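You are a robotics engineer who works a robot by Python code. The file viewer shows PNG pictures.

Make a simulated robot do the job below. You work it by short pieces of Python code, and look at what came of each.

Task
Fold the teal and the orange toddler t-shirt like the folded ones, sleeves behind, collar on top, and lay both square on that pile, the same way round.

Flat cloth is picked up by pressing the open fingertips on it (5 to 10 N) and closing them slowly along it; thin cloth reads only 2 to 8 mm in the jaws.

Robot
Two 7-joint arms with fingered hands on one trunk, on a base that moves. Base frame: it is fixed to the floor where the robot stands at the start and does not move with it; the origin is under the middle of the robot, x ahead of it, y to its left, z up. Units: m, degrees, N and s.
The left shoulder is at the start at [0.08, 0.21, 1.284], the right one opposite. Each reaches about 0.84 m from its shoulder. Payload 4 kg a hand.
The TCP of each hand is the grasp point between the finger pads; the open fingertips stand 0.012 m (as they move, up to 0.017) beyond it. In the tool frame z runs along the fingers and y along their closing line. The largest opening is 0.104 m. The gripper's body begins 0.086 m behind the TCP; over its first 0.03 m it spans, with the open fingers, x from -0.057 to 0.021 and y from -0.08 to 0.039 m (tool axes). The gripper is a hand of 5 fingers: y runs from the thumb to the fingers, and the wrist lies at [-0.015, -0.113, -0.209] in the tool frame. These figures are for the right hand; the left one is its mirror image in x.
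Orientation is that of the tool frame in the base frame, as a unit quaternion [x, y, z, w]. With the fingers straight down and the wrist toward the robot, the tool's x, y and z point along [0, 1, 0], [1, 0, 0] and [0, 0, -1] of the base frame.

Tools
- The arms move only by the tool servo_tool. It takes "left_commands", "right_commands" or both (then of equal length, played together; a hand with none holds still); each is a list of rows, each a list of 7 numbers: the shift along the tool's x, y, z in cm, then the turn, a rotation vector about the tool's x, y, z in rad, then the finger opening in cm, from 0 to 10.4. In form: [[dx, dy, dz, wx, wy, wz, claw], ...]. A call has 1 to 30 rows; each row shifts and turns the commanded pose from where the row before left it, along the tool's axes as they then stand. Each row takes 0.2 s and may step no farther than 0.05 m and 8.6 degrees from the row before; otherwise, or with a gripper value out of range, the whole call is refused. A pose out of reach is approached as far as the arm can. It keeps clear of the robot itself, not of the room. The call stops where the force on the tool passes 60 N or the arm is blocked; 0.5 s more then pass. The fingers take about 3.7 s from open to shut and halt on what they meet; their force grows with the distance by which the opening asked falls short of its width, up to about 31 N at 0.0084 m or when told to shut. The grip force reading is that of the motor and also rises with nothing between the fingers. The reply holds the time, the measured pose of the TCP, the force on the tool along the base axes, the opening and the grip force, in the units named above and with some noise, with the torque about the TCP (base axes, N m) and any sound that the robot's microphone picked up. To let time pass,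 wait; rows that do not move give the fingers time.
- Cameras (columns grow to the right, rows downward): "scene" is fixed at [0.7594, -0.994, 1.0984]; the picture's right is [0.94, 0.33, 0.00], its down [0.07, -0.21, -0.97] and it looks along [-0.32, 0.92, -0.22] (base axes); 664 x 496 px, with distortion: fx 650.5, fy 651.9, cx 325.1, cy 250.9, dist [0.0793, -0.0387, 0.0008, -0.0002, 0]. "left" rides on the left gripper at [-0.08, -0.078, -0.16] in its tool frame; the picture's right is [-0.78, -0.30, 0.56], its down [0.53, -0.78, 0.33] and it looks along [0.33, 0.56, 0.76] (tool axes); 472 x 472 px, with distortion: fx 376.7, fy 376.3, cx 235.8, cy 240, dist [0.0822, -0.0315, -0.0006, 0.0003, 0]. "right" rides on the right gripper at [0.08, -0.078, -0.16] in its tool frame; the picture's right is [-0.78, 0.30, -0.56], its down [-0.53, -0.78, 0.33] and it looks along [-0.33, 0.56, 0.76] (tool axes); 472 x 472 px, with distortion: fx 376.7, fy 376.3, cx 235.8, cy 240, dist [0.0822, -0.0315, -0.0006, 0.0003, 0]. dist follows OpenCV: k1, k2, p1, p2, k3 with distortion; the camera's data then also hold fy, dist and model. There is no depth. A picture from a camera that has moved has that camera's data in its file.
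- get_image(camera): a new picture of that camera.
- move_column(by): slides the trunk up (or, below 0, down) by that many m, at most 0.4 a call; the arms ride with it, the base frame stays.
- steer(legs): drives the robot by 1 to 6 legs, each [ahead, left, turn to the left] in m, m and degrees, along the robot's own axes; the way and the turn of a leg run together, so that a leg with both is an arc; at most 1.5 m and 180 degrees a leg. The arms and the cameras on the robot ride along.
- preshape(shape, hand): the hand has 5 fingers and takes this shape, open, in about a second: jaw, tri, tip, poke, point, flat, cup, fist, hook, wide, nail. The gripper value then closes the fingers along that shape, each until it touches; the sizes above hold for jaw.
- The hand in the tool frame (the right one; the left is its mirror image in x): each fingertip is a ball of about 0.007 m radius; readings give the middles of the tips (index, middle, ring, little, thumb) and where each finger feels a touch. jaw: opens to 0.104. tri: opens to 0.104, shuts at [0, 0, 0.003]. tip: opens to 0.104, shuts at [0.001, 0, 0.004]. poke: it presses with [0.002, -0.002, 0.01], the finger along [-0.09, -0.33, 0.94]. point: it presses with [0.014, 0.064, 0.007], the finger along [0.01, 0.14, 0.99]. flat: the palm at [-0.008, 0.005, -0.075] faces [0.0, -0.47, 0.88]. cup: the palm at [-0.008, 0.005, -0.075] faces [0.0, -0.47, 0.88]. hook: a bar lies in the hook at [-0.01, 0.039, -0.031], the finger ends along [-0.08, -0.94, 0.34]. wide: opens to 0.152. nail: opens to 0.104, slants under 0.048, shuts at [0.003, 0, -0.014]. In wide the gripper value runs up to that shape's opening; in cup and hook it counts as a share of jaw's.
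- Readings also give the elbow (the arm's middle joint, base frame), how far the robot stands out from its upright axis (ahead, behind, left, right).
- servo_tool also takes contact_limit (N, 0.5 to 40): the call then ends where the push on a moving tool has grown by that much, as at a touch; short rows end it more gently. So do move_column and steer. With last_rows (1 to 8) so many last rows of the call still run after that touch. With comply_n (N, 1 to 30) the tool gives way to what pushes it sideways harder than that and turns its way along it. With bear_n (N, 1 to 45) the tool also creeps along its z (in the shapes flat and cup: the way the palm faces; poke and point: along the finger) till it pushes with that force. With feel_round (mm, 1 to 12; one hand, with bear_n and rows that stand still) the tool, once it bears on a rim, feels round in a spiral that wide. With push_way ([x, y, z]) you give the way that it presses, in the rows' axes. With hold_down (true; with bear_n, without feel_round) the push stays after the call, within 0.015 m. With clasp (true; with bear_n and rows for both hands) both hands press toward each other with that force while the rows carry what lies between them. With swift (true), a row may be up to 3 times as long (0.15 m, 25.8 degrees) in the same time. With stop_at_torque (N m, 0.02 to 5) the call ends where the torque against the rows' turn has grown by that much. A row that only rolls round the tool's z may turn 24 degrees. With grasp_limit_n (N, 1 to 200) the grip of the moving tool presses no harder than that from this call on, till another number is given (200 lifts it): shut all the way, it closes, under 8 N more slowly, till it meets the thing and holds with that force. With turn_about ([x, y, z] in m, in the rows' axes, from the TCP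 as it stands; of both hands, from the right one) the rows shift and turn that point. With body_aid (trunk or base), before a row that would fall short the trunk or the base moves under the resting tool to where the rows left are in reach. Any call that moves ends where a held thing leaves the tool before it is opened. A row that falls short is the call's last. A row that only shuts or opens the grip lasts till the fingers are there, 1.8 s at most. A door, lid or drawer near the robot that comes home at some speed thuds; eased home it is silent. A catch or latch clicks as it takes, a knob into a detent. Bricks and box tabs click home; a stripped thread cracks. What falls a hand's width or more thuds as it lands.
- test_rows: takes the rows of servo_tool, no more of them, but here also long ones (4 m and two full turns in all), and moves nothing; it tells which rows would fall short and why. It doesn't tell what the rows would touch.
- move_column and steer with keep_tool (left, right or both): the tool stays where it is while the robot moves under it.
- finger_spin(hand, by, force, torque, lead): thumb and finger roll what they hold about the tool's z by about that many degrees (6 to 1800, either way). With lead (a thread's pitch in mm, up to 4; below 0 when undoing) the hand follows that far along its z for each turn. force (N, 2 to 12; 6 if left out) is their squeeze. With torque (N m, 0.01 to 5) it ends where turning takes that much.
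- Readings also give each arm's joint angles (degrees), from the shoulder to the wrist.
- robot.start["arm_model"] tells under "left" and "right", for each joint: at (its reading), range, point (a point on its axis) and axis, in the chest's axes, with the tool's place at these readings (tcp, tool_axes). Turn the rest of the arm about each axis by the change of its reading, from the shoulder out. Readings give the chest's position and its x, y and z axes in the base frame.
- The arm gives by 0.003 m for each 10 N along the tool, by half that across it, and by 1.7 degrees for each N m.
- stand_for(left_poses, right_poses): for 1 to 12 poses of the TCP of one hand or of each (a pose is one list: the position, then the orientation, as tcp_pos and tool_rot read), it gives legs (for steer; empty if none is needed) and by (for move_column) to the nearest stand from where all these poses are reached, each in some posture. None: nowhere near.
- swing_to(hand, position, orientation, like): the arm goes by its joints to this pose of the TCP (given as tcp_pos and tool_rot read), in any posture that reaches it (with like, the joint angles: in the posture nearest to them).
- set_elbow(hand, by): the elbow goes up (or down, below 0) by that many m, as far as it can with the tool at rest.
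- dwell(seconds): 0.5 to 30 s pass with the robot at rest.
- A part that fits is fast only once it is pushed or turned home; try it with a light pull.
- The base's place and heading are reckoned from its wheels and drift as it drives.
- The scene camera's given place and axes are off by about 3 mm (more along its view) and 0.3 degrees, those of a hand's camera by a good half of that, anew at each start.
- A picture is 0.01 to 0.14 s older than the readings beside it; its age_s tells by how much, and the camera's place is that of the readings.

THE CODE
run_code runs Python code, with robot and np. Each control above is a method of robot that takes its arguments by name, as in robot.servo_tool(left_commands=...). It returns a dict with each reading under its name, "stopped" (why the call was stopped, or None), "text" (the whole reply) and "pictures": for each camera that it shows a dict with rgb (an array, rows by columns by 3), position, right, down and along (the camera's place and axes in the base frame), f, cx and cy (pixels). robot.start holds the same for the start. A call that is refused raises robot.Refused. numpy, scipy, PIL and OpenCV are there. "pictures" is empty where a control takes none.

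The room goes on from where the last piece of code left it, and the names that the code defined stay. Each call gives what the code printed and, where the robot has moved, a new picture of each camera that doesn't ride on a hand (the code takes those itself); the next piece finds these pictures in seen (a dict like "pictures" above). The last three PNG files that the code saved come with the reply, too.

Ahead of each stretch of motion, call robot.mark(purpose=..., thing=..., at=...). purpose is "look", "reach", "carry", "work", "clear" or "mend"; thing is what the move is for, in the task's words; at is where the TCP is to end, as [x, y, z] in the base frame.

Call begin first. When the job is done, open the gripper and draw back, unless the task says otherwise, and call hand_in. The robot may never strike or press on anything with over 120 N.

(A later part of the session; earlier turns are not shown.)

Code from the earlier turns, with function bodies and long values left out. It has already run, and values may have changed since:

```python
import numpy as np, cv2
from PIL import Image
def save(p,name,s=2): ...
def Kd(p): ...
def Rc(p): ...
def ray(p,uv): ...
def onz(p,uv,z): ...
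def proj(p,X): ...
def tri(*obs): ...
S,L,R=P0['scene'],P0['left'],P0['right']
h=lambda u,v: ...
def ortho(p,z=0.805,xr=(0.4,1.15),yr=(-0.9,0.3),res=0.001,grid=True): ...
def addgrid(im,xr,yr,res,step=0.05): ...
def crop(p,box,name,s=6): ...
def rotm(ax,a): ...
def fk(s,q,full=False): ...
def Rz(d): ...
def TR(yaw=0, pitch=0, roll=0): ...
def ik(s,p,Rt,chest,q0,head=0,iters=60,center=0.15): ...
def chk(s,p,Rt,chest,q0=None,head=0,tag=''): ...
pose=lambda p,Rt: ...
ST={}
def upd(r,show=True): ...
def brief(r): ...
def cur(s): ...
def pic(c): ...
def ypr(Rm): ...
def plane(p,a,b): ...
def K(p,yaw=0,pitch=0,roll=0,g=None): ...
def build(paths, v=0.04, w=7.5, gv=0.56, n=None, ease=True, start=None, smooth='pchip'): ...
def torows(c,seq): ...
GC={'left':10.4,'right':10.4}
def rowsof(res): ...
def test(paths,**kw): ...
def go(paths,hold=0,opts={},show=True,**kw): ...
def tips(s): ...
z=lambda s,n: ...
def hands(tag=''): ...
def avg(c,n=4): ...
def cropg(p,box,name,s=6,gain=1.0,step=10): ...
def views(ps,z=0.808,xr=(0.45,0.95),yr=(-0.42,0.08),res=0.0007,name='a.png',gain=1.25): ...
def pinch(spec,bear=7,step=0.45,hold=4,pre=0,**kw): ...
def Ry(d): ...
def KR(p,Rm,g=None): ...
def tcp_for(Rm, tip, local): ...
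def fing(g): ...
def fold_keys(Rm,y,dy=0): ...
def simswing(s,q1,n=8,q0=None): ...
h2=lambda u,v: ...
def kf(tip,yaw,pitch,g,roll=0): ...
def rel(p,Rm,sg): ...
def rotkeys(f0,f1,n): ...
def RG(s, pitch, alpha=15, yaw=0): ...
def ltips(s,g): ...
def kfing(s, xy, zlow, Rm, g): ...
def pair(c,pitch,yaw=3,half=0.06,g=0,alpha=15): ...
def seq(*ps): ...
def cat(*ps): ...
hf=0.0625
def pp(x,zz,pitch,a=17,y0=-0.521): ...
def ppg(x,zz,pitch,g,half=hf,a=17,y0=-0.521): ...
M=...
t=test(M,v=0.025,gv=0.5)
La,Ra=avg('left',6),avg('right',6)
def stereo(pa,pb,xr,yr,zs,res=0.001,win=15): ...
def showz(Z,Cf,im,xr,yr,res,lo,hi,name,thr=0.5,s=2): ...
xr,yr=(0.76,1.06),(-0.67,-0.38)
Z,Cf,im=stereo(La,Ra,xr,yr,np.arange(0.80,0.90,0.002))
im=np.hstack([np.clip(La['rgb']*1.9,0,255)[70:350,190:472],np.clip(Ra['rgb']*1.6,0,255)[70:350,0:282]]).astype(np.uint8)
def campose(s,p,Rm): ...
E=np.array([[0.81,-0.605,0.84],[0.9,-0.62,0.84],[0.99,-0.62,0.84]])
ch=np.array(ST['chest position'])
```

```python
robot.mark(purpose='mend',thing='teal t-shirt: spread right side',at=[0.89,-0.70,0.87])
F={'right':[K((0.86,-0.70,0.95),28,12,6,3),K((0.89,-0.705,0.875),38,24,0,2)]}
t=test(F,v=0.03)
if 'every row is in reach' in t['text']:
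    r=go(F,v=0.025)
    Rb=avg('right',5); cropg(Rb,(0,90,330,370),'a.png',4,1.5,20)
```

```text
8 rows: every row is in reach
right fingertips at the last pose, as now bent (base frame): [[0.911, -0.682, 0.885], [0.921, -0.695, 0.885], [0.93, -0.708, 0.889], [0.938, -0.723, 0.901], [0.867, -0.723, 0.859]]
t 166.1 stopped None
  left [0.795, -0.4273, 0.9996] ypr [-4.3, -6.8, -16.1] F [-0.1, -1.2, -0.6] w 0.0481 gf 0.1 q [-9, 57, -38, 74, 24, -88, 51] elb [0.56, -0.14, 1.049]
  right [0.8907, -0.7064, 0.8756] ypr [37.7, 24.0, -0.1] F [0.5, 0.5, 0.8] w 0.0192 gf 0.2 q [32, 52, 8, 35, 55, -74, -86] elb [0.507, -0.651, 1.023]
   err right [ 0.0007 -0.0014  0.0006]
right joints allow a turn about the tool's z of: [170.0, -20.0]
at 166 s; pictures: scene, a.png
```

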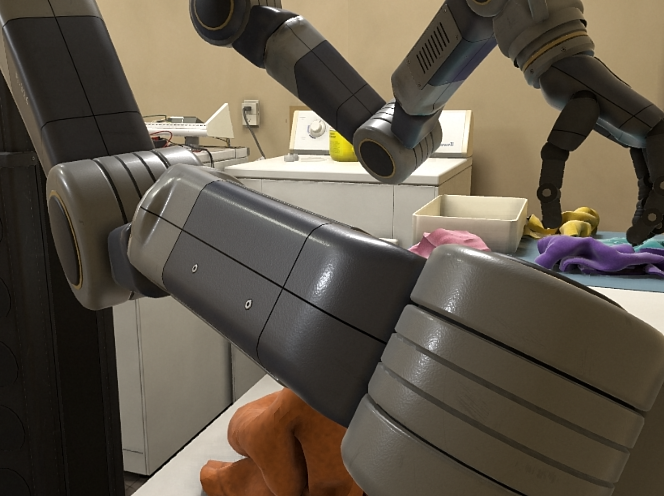

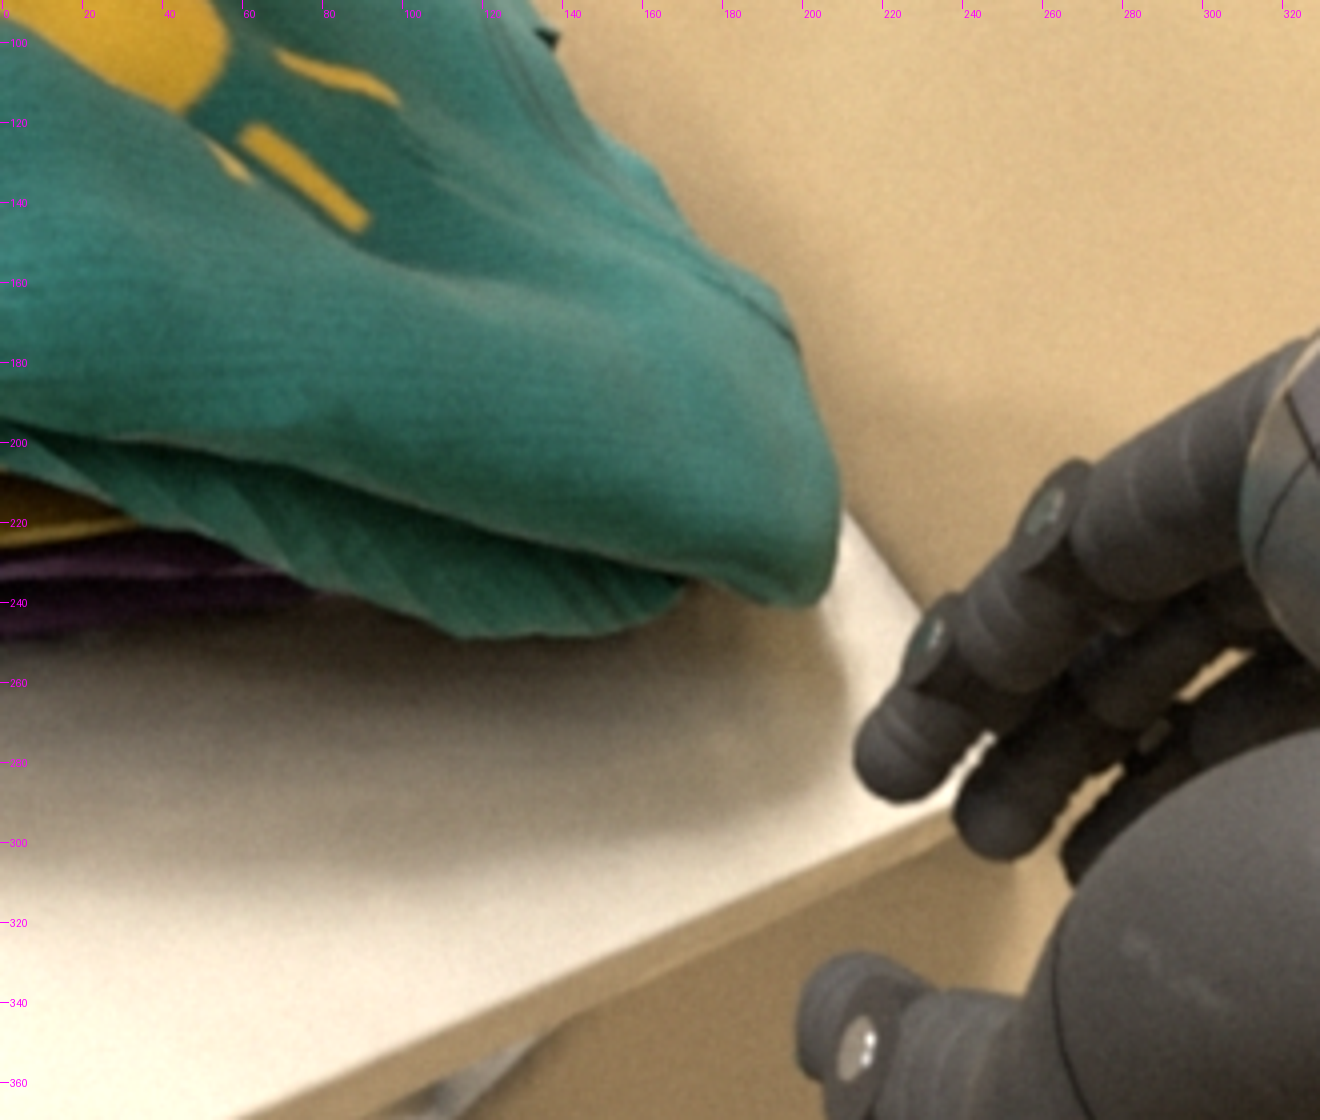

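```python
print('R collar tip',tri((La,h2(567,172)),(Ra,h2(1265-826,277)))); print('L collar tip',tri((La,h2(425,254)),(Ra,h2(1138-826,191)))); print('L corner',tri((La,h2(368,308)),(Ra,h2(1056-826,155))))
print('R shoulder',tri((La,h2(690,167)),(Rb,(205,238))),tri((La,h2(588,171)),(Rb,(197,175))))
robot.mark(purpose='mend',thing='teal t-shirt: take it back by the shoulders',at=[0.98,-0.53,0.86])
r=upd(robot.steer(legs=[[0.065,0,0]])); print(ST['robot x, y, heading'],ST['chest position'])
Rg={s:RG(s,4,11,0) for s in('left','right')}
sh={'left':(0.993,-0.456),'right':(0.988,-0.602)}
A={s:[kfing(s,(sh[s][0]+0.004,sh[s][1]),0.91,Rg[s],3.6),kfing(s,(sh[s][0]+0.011,sh[s][1]),0.885,Rg[s],3.6)] for s in sh}
A['right'].insert(0,K((0.955,-0.68,0.93),25,15,6,3.2)); A['left'].insert(0,KR((0.92,-0.44,0.96),Rg['left'],4))
t=test(A,v=0.03)
```

```text
R collar tip (array([ 1.00329806, -0.57757076,  0.86049751]), [0.0022, 0.0022])
L collar tip (array([ 1.01078838, -0.48157307,  0.85060084]), [0.0012, 0.0012])
L corner (array([ 0.99235023, -0.43415652,  0.85629119]), [0.0016, 0.0016])
R shoulder (array([ 0.97372202, -0.64106712,  0.83874018]), [0.0009, 0.0009]) (array([ 0.99707851, -0.58858286,  0.85459571]), [0.0007, 0.0007])
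t 167.8 stopped None
  left [0.8614, -0.4274, 0.9996] ypr [-4.3, -6.8, -16.1] F [2.1, -2.1, -1.3] w 0.0482 gf 0.0 q [-9, 57, -38, 74, 24, -88, 51] elb [0.627, -0.14, 1.049]
  right [0.9569, -0.7058, 0.8758] ypr [37.7, 24.0, -0.1] F [1.2, 0.1, -0.1] w 0.0192 gf 0.1 q [32, 52, 8, 35, 55, -75, -86] elb [0.574, -0.65, 1.022]
[0.3029, -0.322, -0.2] [0.3081, -0.3257, 1.2239]
8 rows: every row is in reach
left fingertips at the last pose, as now bent (base frame): [[1.01, -0.462, 0.889], [1.012, -0.446, 0.886], [1.013, -0.428, 0.886], [1.017, -0.412, 0.897], [0.947, -0.451, 0.884]]
right fingertips at the last pose, as now bent (base frame): [[0.99, -0.596, 0.888], [0.992, -0.613, 0.885], [0.994, -0.629, 0.887], [0.997, -0.647, 0.896], [0.956, -0.605, 0.885]]
at 168 s; pictures: scene
```

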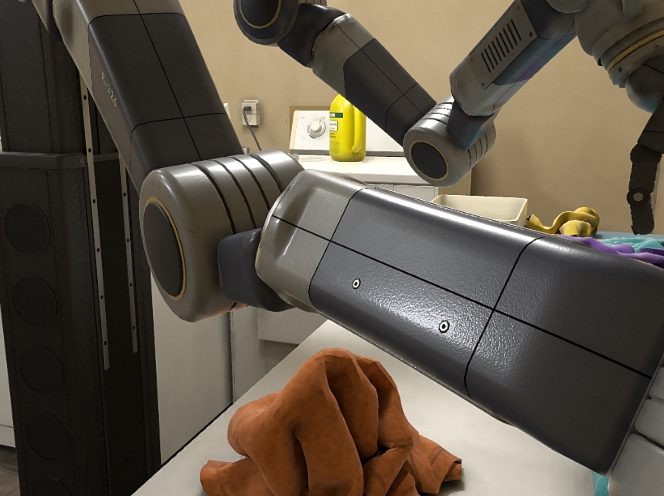

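```python
r=go(A,v=0.025); print(tips('left'),tips('right'))
L9,R9=hands(); views([L9,R9],0.856,xr=(0.88,1.08),yr=(-0.68,-0.38),res=0.0004,gain=1.5)
```

```text
t 170.0 stopped None
  left [0.9788, -0.4525, 0.8892] ypr [-4.8, 4.5, -9.4] F [1.1, -1.3, -0.8] w 0.0365 gf 0.1 q [-19, 62, -41, 35, 14, -52, 46] elb [0.632, -0.186, 1.071]
  right [0.9736, -0.6037, 0.8897] ypr [5.0, 4.6, 9.5] F [0.4, -0.8, 0.4] w 0.0344 gf 0.0 q [16, 44, 0, 60, 23, -68, -20] elb [0.57, -0.586, 0.994]
   err left [-0.0001  0.0006 -0.0001]
   err right [-0.0003  0.0012  0.0004]
left joints allow a turn about the tool's z of: [60.0, -30.0]
right joints allow a turn about the tool's z of: [110.0, -60.0]
[[ 1.0031 -0.4616  0.8883]
 [ 1.0041 -0.4447  0.8857]
 [ 1.0065 -0.4277  0.8854]
 [ 1.0098 -0.4111  0.8953]
 [ 0.9527 -0.4513  0.8842]] [[ 0.9974 -0.5945  0.8889]
 [ 1.0004 -0.6122  0.8865]
 [ 1.0009 -0.6283  0.8876]
 [ 1.0056 -0.6456  0.8972]
 [ 0.9482 -0.6058  0.8844]]
at 170 s; pictures: scene, hands.png, a.png
```

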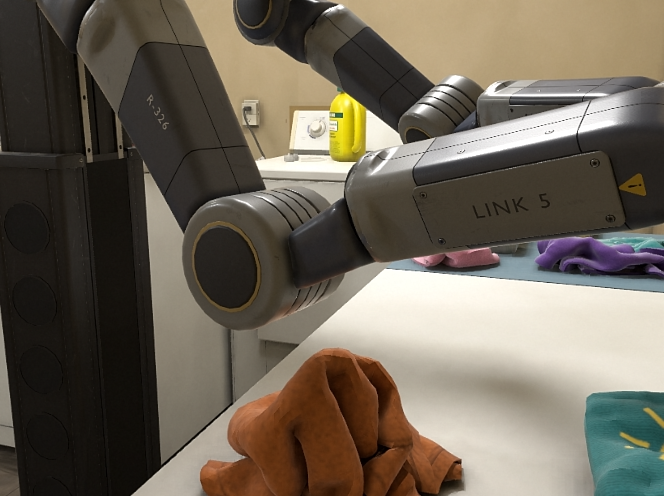

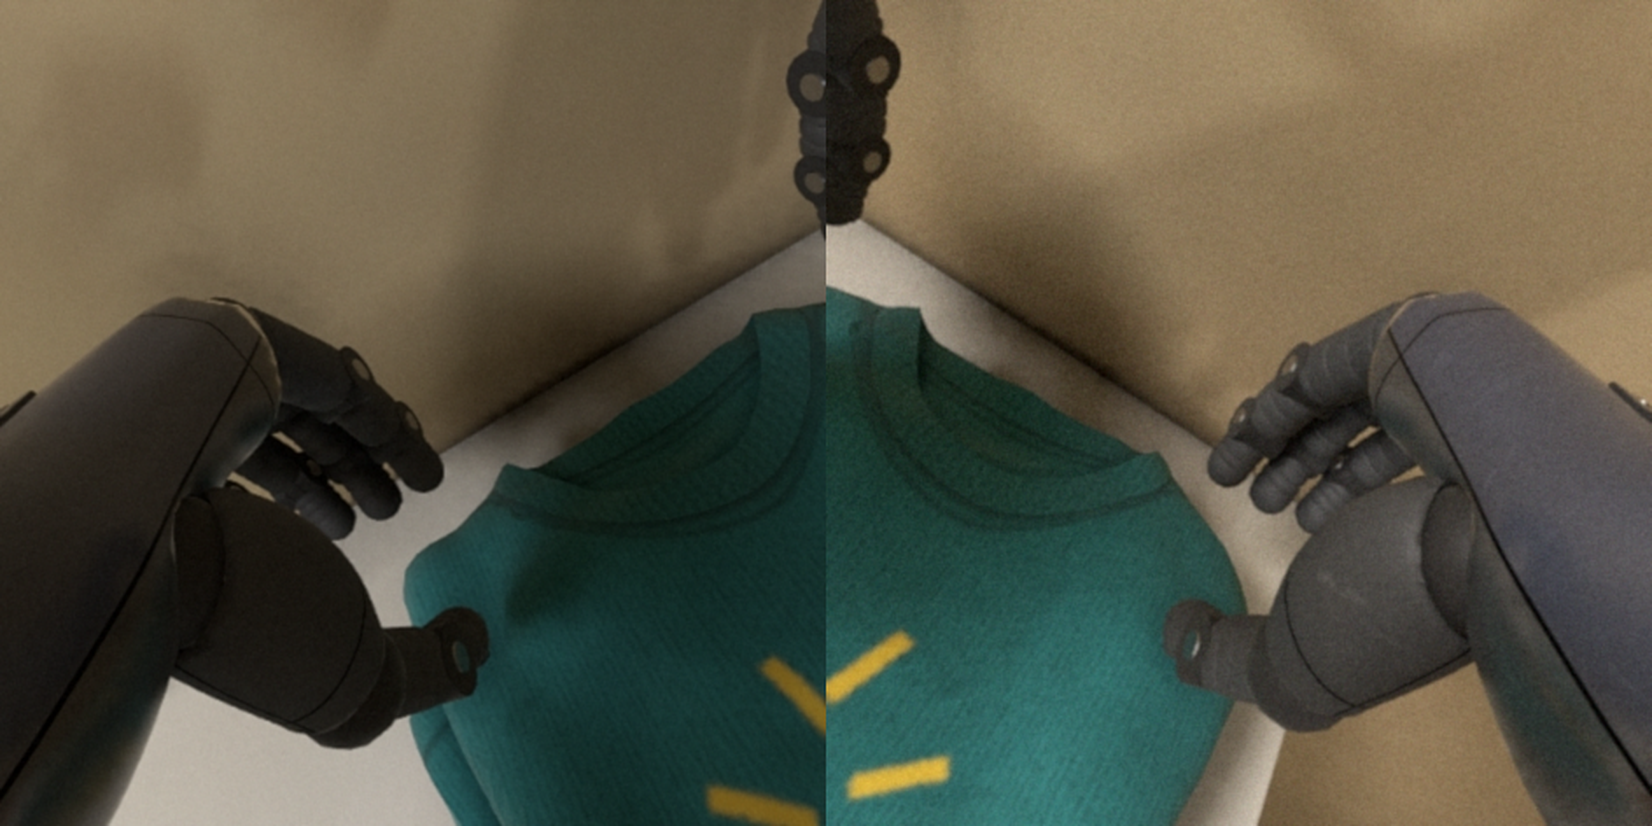

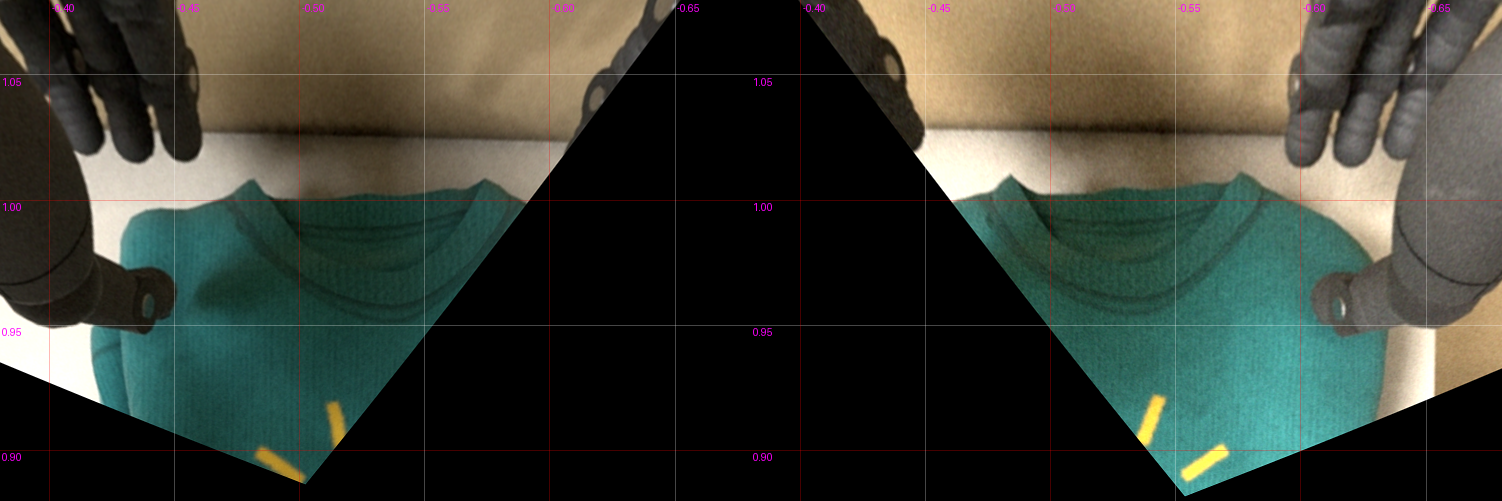

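```python
Rg={s:RG(s,-10,12,0) for s in('left','right')}
sh={'left':(0.997,-0.461),'right':(0.996,-0.594)}
D={s:[kfing(s,(sh[s][0]+0.011,sh[s][1]),0.865,Rg[s],3.2),kfing(s,(sh[s][0]+0.010,sh[s][1]),0.8415 if s=='left' else 0.840,Rg[s],3.2)] for s in sh}
C={s:[kfing(s,(sh[s][0]-0.008,sh[s][1]),0.8425 if s=='left' else 0.841,Rg[s],1.3)] for s in sh}
t=test(cat(D,C),v=0.01)
if 'every row is in reach' in t['text']:
    r=go(D,v=0.01,opts=dict(contact_limit=6)); print(tips('left'),tips('right'))
    L9,R9=hands()
```

```text
10 rows: left hand would fall short: row 3, 5 (row 3: joint 4 at its end (1 is at the shoulder); short by 0.005 m and 3.0 degrees; the last pose is in reach with the trunk moved by -0.05 m; with body_aid the robot looks for a place from which the rows are in reach)
left fingertips at the last pose, as now bent (base frame): [[1.0, -0.468, 0.845], [1.001, -0.452, 0.841], [1.002, -0.435, 0.841], [1.009, -0.418, 0.85], [0.95, -0.458, 0.853]]
right fingertips at the last pose, as now bent (base frame): [[0.999, -0.588, 0.843], [1.0, -0.604, 0.839], [1.002, -0.621, 0.84], [1.008, -0.638, 0.848], [0.95, -0.598, 0.851]]
at 170 s; pictures: scene
```

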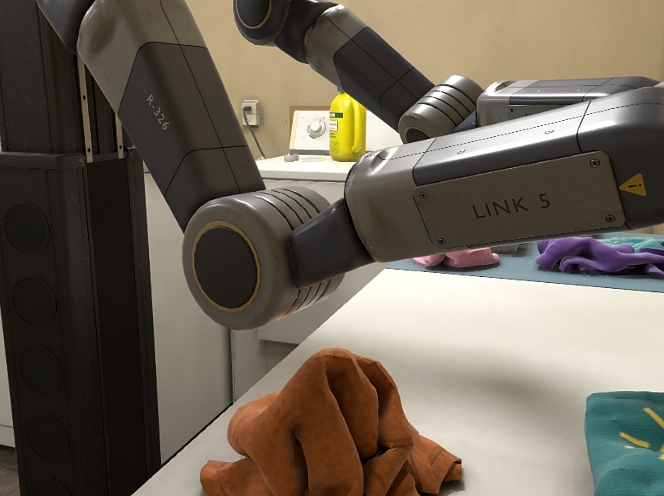

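```python
r=upd(robot.steer(legs=[[0.03,0,0]],keep_tool='both'))
t=test(cat(D,C),v=0.01)
if 'every row is in reach' in t['text']:
    r=go(D,v=0.01,opts=dict(contact_limit=6)); print(tips('left'),tips('right'))
    L9,R9=hands()
```

```text
t 171.4 stopped None
  left [0.979, -0.4531, 0.8896] ypr [-4.8, 4.5, -9.4] F [0.2, -0.9, -1.6] w 0.0365 gf 0.0 q [-16, 57, -44, 46, 12, -58, 51] elb [0.654, -0.169, 1.051]
  right [0.9732, -0.6049, 0.8903] ypr [5.0, 4.7, 9.5] F [0.5, -0.5, -0.3] w 0.0344 gf 0.1 q [17, 38, 0, 69, 23, -71, -19] elb [0.577, -0.583, 0.977]
10 rows: every row is in reach
left fingertips at the last pose, as now bent (base frame): [[1.0, -0.468, 0.844], [1.001, -0.451, 0.841], [1.003, -0.434, 0.84], [1.009, -0.417, 0.849], [0.951, -0.457, 0.852]]
right fingertips at the last pose, as now bent (base frame): [[1.0, -0.587, 0.842], [1.001, -0.604, 0.839], [1.002, -0.62, 0.84], [1.008, -0.638, 0.847], [0.95, -0.598, 0.85]]
t 174.0 stopped None
  left [0.9858, -0.4584, 0.8521] ypr [-5.5, -9.5, -11.6] F [-0.8, -2.2, 0.6] w 0.029 gf 3.3 q [-25, 69, -36, 16, 28, -52, 35] elb [0.668, -0.218, 1.1]
  right [0.9858, -0.5971, 0.8521] ypr [5.1, -9.4, 11.8] F [0.0, -0.9, 5.0] w 0.0323 gf 0.1 q [15, 50, -1, 48, 20, -74, -16] elb [0.622, -0.59, 1.015]
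   err left [ 0.0006 -0.0003  0.0003]
   err right [ 0.0016 -0.0002  0.0018]
left joints allow a turn about the tool's z of: [30.0, -10.0]
right joints allow a turn about the tool's z of: [80.0, -40.0]
[[ 1.0034 -0.466   0.8475]
 [ 1.0061 -0.4504  0.8436]
 [ 1.0049 -0.4344  0.8424]
 [ 1.0101 -0.4162  0.8515]
 [ 0.9704 -0.4584  0.8539]] [[ 1.0066 -0.5885  0.8452]
 [ 1.0075 -0.6045  0.8429]
 [ 1.011  -0.6206  0.8421]
 [ 1.0157 -0.6395  0.8507]
 [ 0.9613 -0.599   0.8535]]
at 174 s; pictures: scene, hands.png
```

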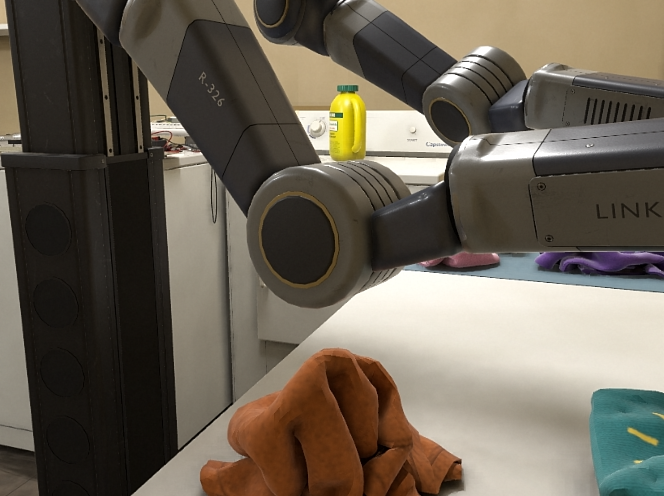

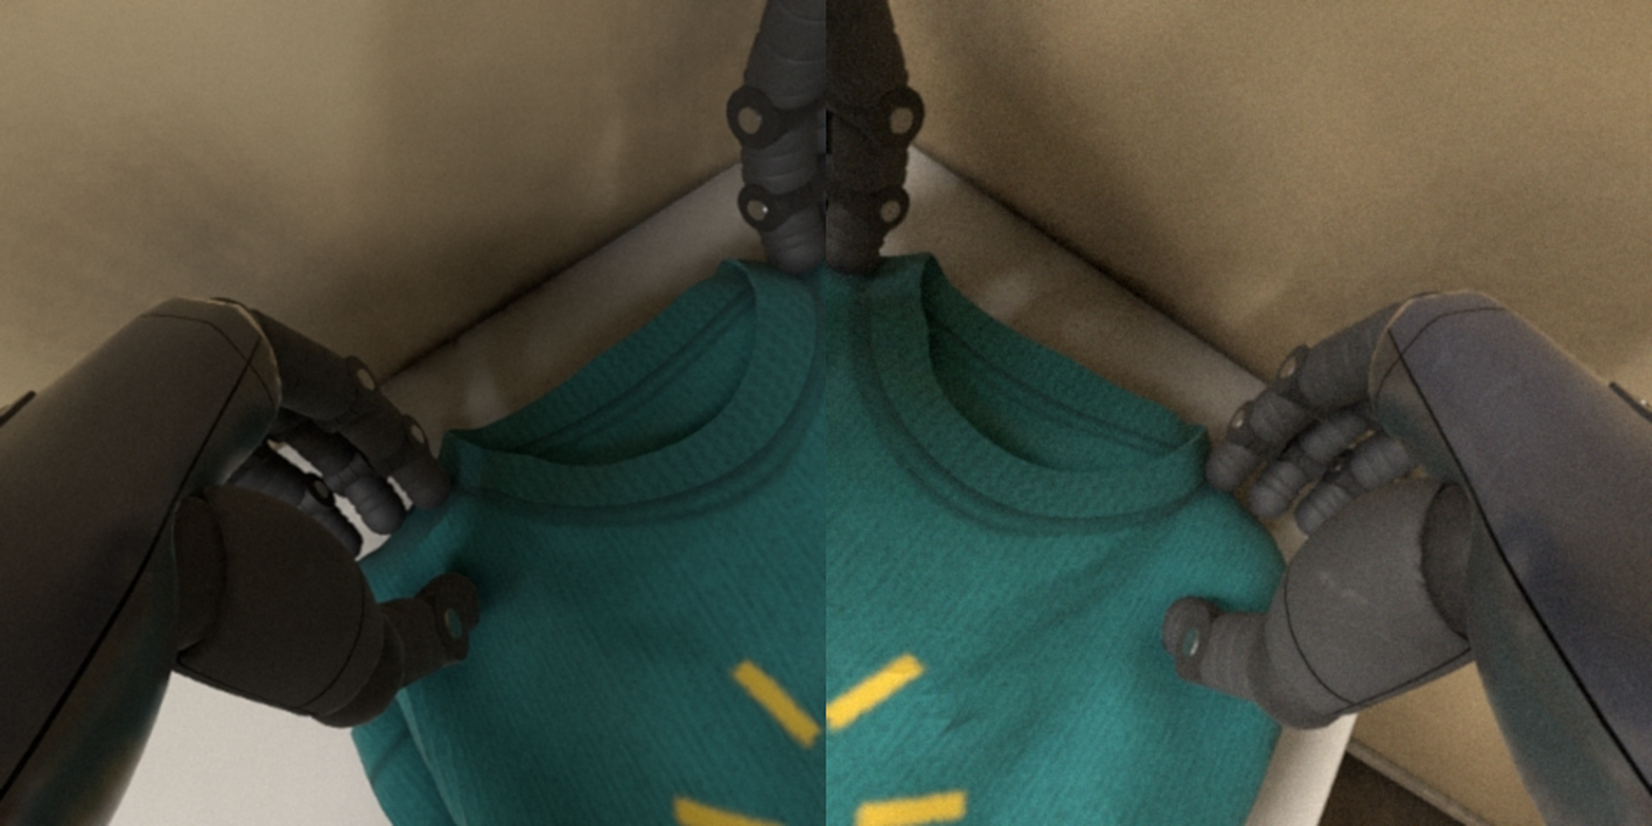

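```python
C={s:[kfing(s,(sh[s][0]-0.005,sh[s][1]),0.8455,Rg[s],1.3)] for s in sh}
r=go(C,v=0.01,gv=0.45,ease=False,show=False)
r=upd(robot.servo_tool(left_commands=[[0,0,0,0,0,0,0]]*5,right_commands=[[0,0,0,0,0,0,0]]*5)); GC.update(left=0,right=0)
if not r['stopped'] and ST['left_gripper_force']>5 and ST['right_gripper_force']>5:
    r=go(seq(pair((0.965,-0.528,0.90),0,0,0.0695,alpha=12),pair((0.925,-0.528,0.965),8,0,0.0695,alpha=12)),v=0.015)
L9,R9=hands()
```

```text
t 177.8 stopped None
  left [0.9797, -0.4593, 0.8544] ypr [-5.0, -9.5, -11.6] F [2.4, -3.7, 1.0] w 0.0026 gf 31.5 q [-23, 67, -37, 21, 26, -55, 38] elb [0.666, -0.21, 1.091]
  right [0.9777, -0.596, 0.8526] ypr [5.2, -9.4, 11.7] F [2.4, 0.1, 2.3] w 0.0 gf 30.6 q [15, 48, -2, 51, 20, -75, -15] elb [0.616, -0.589, 1.008]
t 180.6 stopped None
  left [0.9251, -0.4576, 0.9643] ypr [-5.2, 8.3, -10.2] F [0.9, -2.6, -1.3] w 0.0 gf 31.3 q [-12, 54, -46, 70, 8, -73, 54] elb [0.646, -0.15, 1.037]
  right [0.9245, -0.5973, 0.9647] ypr [5.3, 8.0, 10.0] F [-0.4, -0.6, -0.7] w 0.0 gf 31.5 q [18, 35, 1, 89, 24, -84, -15] elb [0.562, -0.581, 0.967]
   err left [ 0.0001  0.0009 -0.0007]
   err right [-0.0005  0.0002 -0.0003]
left joints allow a turn about the tool's z of: [110.0, -80.0]
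right joints allow a turn about the tool's z of: [170.0, -120.0]
at 181 s; pictures: scene, hands.png
```

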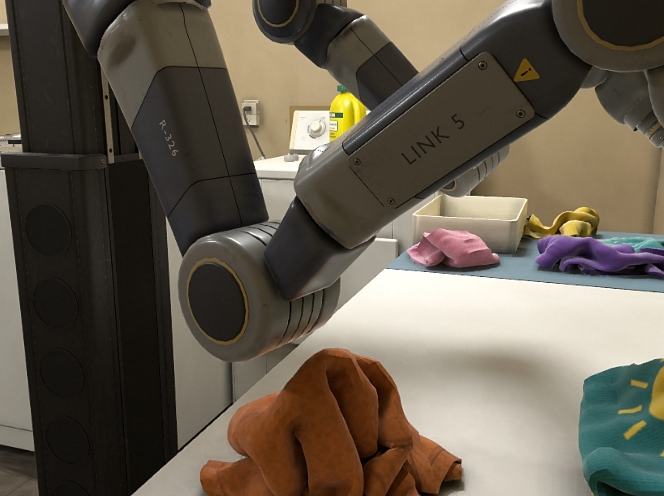

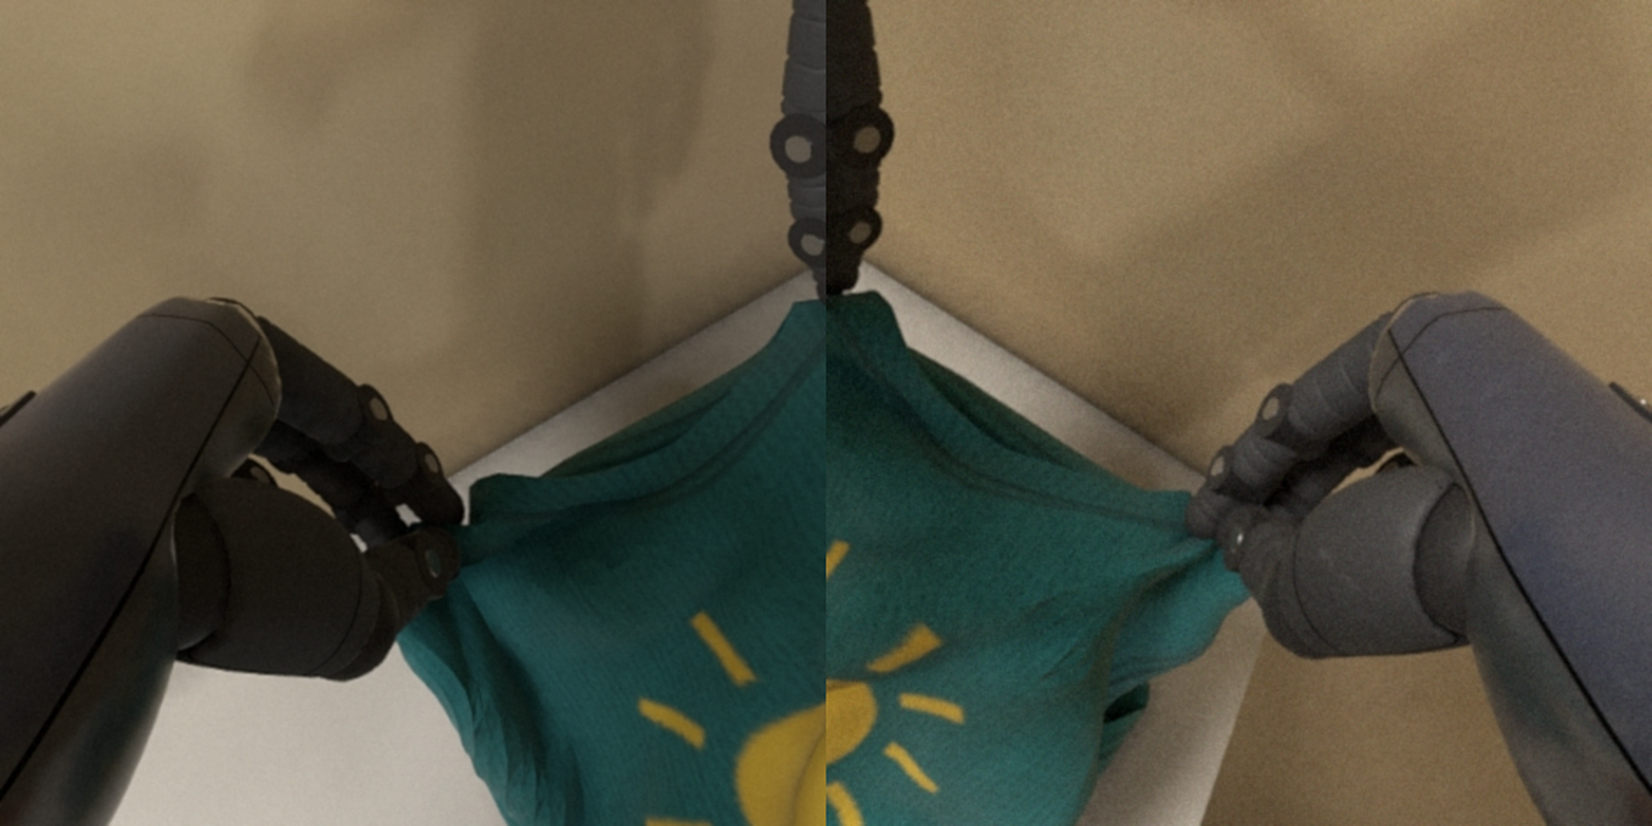

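```python
hf=0.0695
M=seq(pair((0.875,-0.528,1.045),18,0,hf,alpha=12),pair((0.885,-0.525,1.15),30,0,hf,alpha=12),pair((0.92,-0.52,1.245),42,0,hf,alpha=12),pair((0.92,-0.42,1.26),45,0,hf,alpha=12))
t=test(M,v=0.025)
if 'every row is in reach' in t['text']:
    r=go(M,v=0.025)
    L9,R9=hands()
```

```text
18 rows: every row is in reach
left fingertips at the last pose, as now bent (base frame): [[0.927, -0.359, 1.264], [0.927, -0.34, 1.261], [0.925, -0.323, 1.258], [0.921, -0.307, 1.267], [0.918, -0.351, 1.258]]
right fingertips at the last pose, as now bent (base frame): [[0.924, -0.481, 1.261], [0.928, -0.499, 1.261], [0.925, -0.515, 1.258], [0.92, -0.533, 1.267], [0.921, -0.491, 1.266]]
t 185.1 stopped None
  left [0.9189, -0.3493, 1.2592] ypr [-7.7, 45.3, -5.4] F [-0.3, -2.3, -0.4] w 0.0 gf 30.9 q [3, 68, -43, 103, 1, -82, 43] elb [0.686, -0.086, 1.099]
  right [0.9184, -0.4888, 1.2597] ypr [7.5, 45.6, 5.8] F [0.7, 0.3, -0.5] w 0.0 gf 31.2 q [6, 53, -3, 113, 17, -83, 2] elb [0.641, -0.56, 1.029]
   err left [-0.0011  0.0012 -0.0008]
   err right [-0.0016  0.0007 -0.0003]
left joints allow a turn about the tool's z of: [180.0, -130.0]
right joints allow a turn about the tool's z of: [150.0, -170.0]
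at 187 s; pictures: scene, hands.png
```

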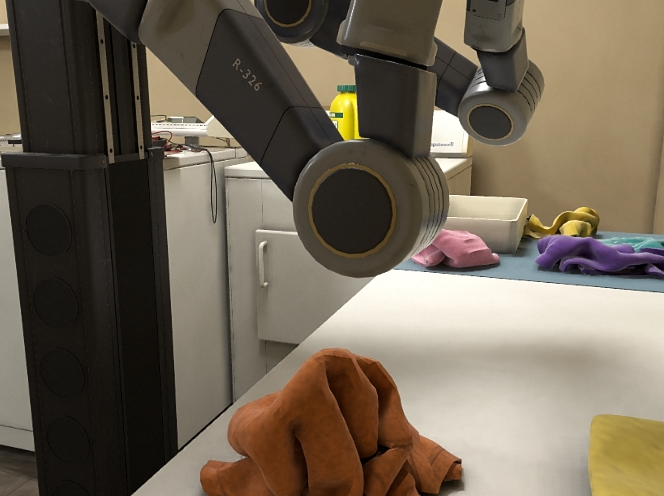

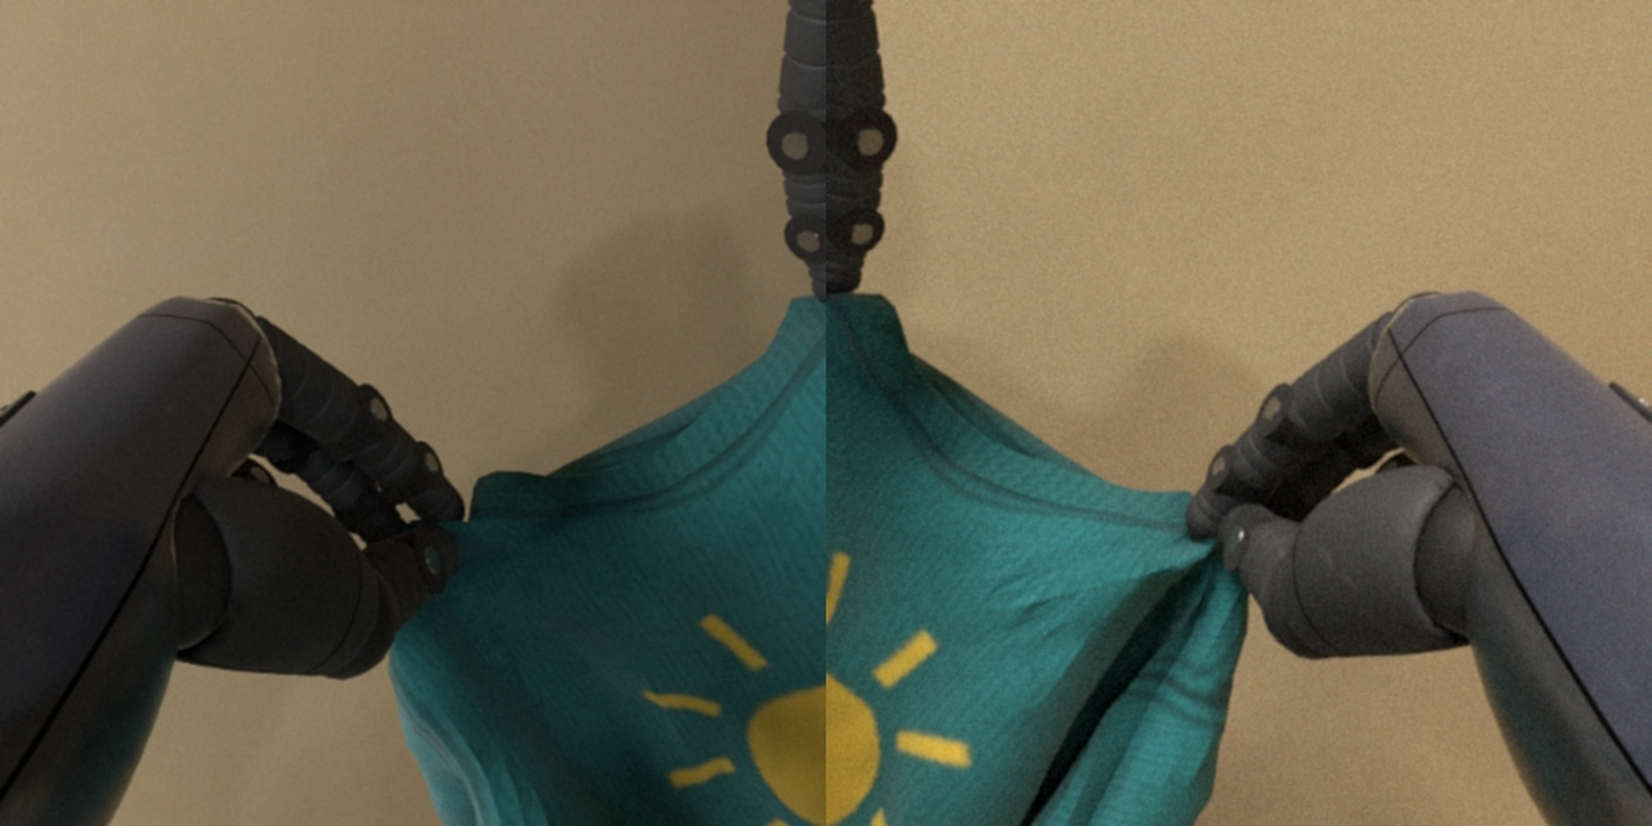

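```python
robot.mark(purpose='mend',thing='teal t-shirt: lay it out face down, collar toward me',at=[0.52,-0.15,0.83])
r=upd(robot.steer(legs=[[-0.125,0.175,0]])); print(ST['robot x, y, heading'],ST['chest position'])
S9=pic('scene'); cropg(S9,(425,0,664,400),'b.png',3,1.3,20)
```

```text
t 189.3 stopped None
  left [0.7931, -0.1784, 1.2598] ypr [-7.9, 45.3, -5.3] F [1.0, -1.9, -0.5] w 0.0 gf 31.0 q [3, 68, -43, 103, 1, -82, 43] elb [0.561, 0.084, 1.099]
  right [0.7924, -0.3176, 1.2601] ypr [7.9, 45.6, 5.1] F [0.3, -0.1, -0.3] w 0.0 gf 31.1 q [6, 53, -3, 113, 17, -83, 2] elb [0.515, -0.389, 1.029]
[0.2111, -0.152, -0.0] [0.212, -0.1528, 1.2246]
at 190 s; pictures: scene, b.png
```

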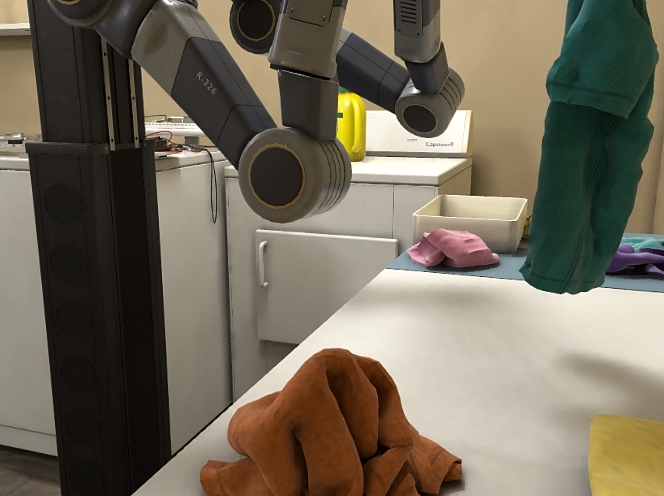

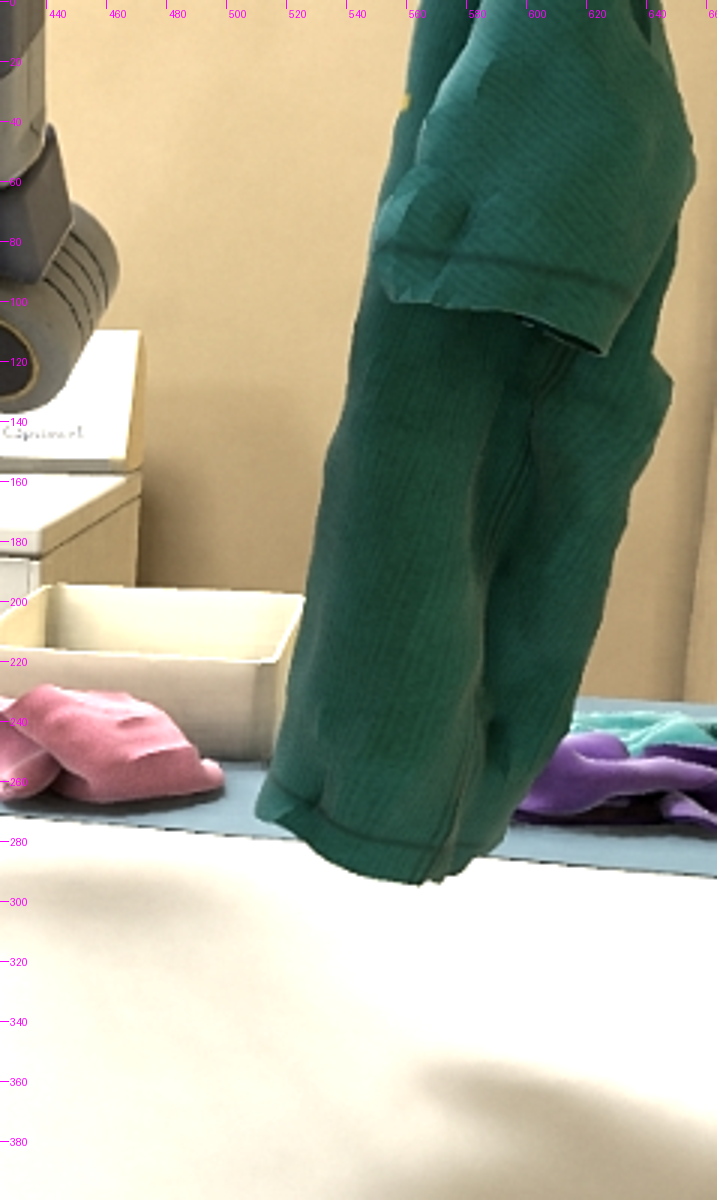

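```python
yc=-0.165
M=seq(pair((0.90,-0.19,1.245),45,0,hf,alpha=12),pair((0.945,yc,1.205),45,0,hf,alpha=12),pair((0.90,yc,1.16),42,0,hf,alpha=12),pair((0.76,yc,1.03),35,0,hf,alpha=12),pair((0.62,yc,0.915),32,0,hf,alpha=12),pair((0.525,yc,0.85),32,0,hf,alpha=12))
t=test(M,v=0.03)
if 'every row is in reach' in t['text']:
    r=go(M,v=0.03)
    L9,R9=hands(); S9=pic('scene'); cropg(S9,(305,215,664,420),'b.png',4,1.3,20)
```

```text
27 rows: every row is in reach
left fingertips at the last pose, as now bent (base frame): [[0.536, -0.106, 0.852], [0.535, -0.088, 0.849], [0.532, -0.07, 0.846], [0.529, -0.054, 0.856], [0.525, -0.098, 0.848]]
right fingertips at the last pose, as now bent (base frame): [[0.531, -0.227, 0.85], [0.535, -0.244, 0.848], [0.532, -0.261, 0.846], [0.529, -0.279, 0.856], [0.529, -0.237, 0.855]]
t 198.7 stopped None
  left [0.5258, -0.0972, 0.85] ypr [-6.0, 32.6, -7.5] F [0.9, -2.3, -0.1] w 0.0 gf 31.3 q [10, -52, -24, 117, -7, 1, -6] elb [0.044, 0.022, 1.054]
  right [0.5264, -0.2353, 0.8486] ypr [6.1, 32.5, 7.3] F [0.4, 0.3, 0.8] w 0.0 gf 30.8 q [3, -51, -16, 118, -26, 1, 19] elb [0.044, -0.355, 1.049]
   err left [ 0.0008 -0.0017 -0.    ]
   err right [ 0.0014 -0.0008 -0.0014]
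left joints allow a turn about the tool's z of: [80.0, 0.0]
right joints allow a turn about the tool's z of: [10.0, -70.0]
at 199 s; pictures: scene, hands.png, b.png
```

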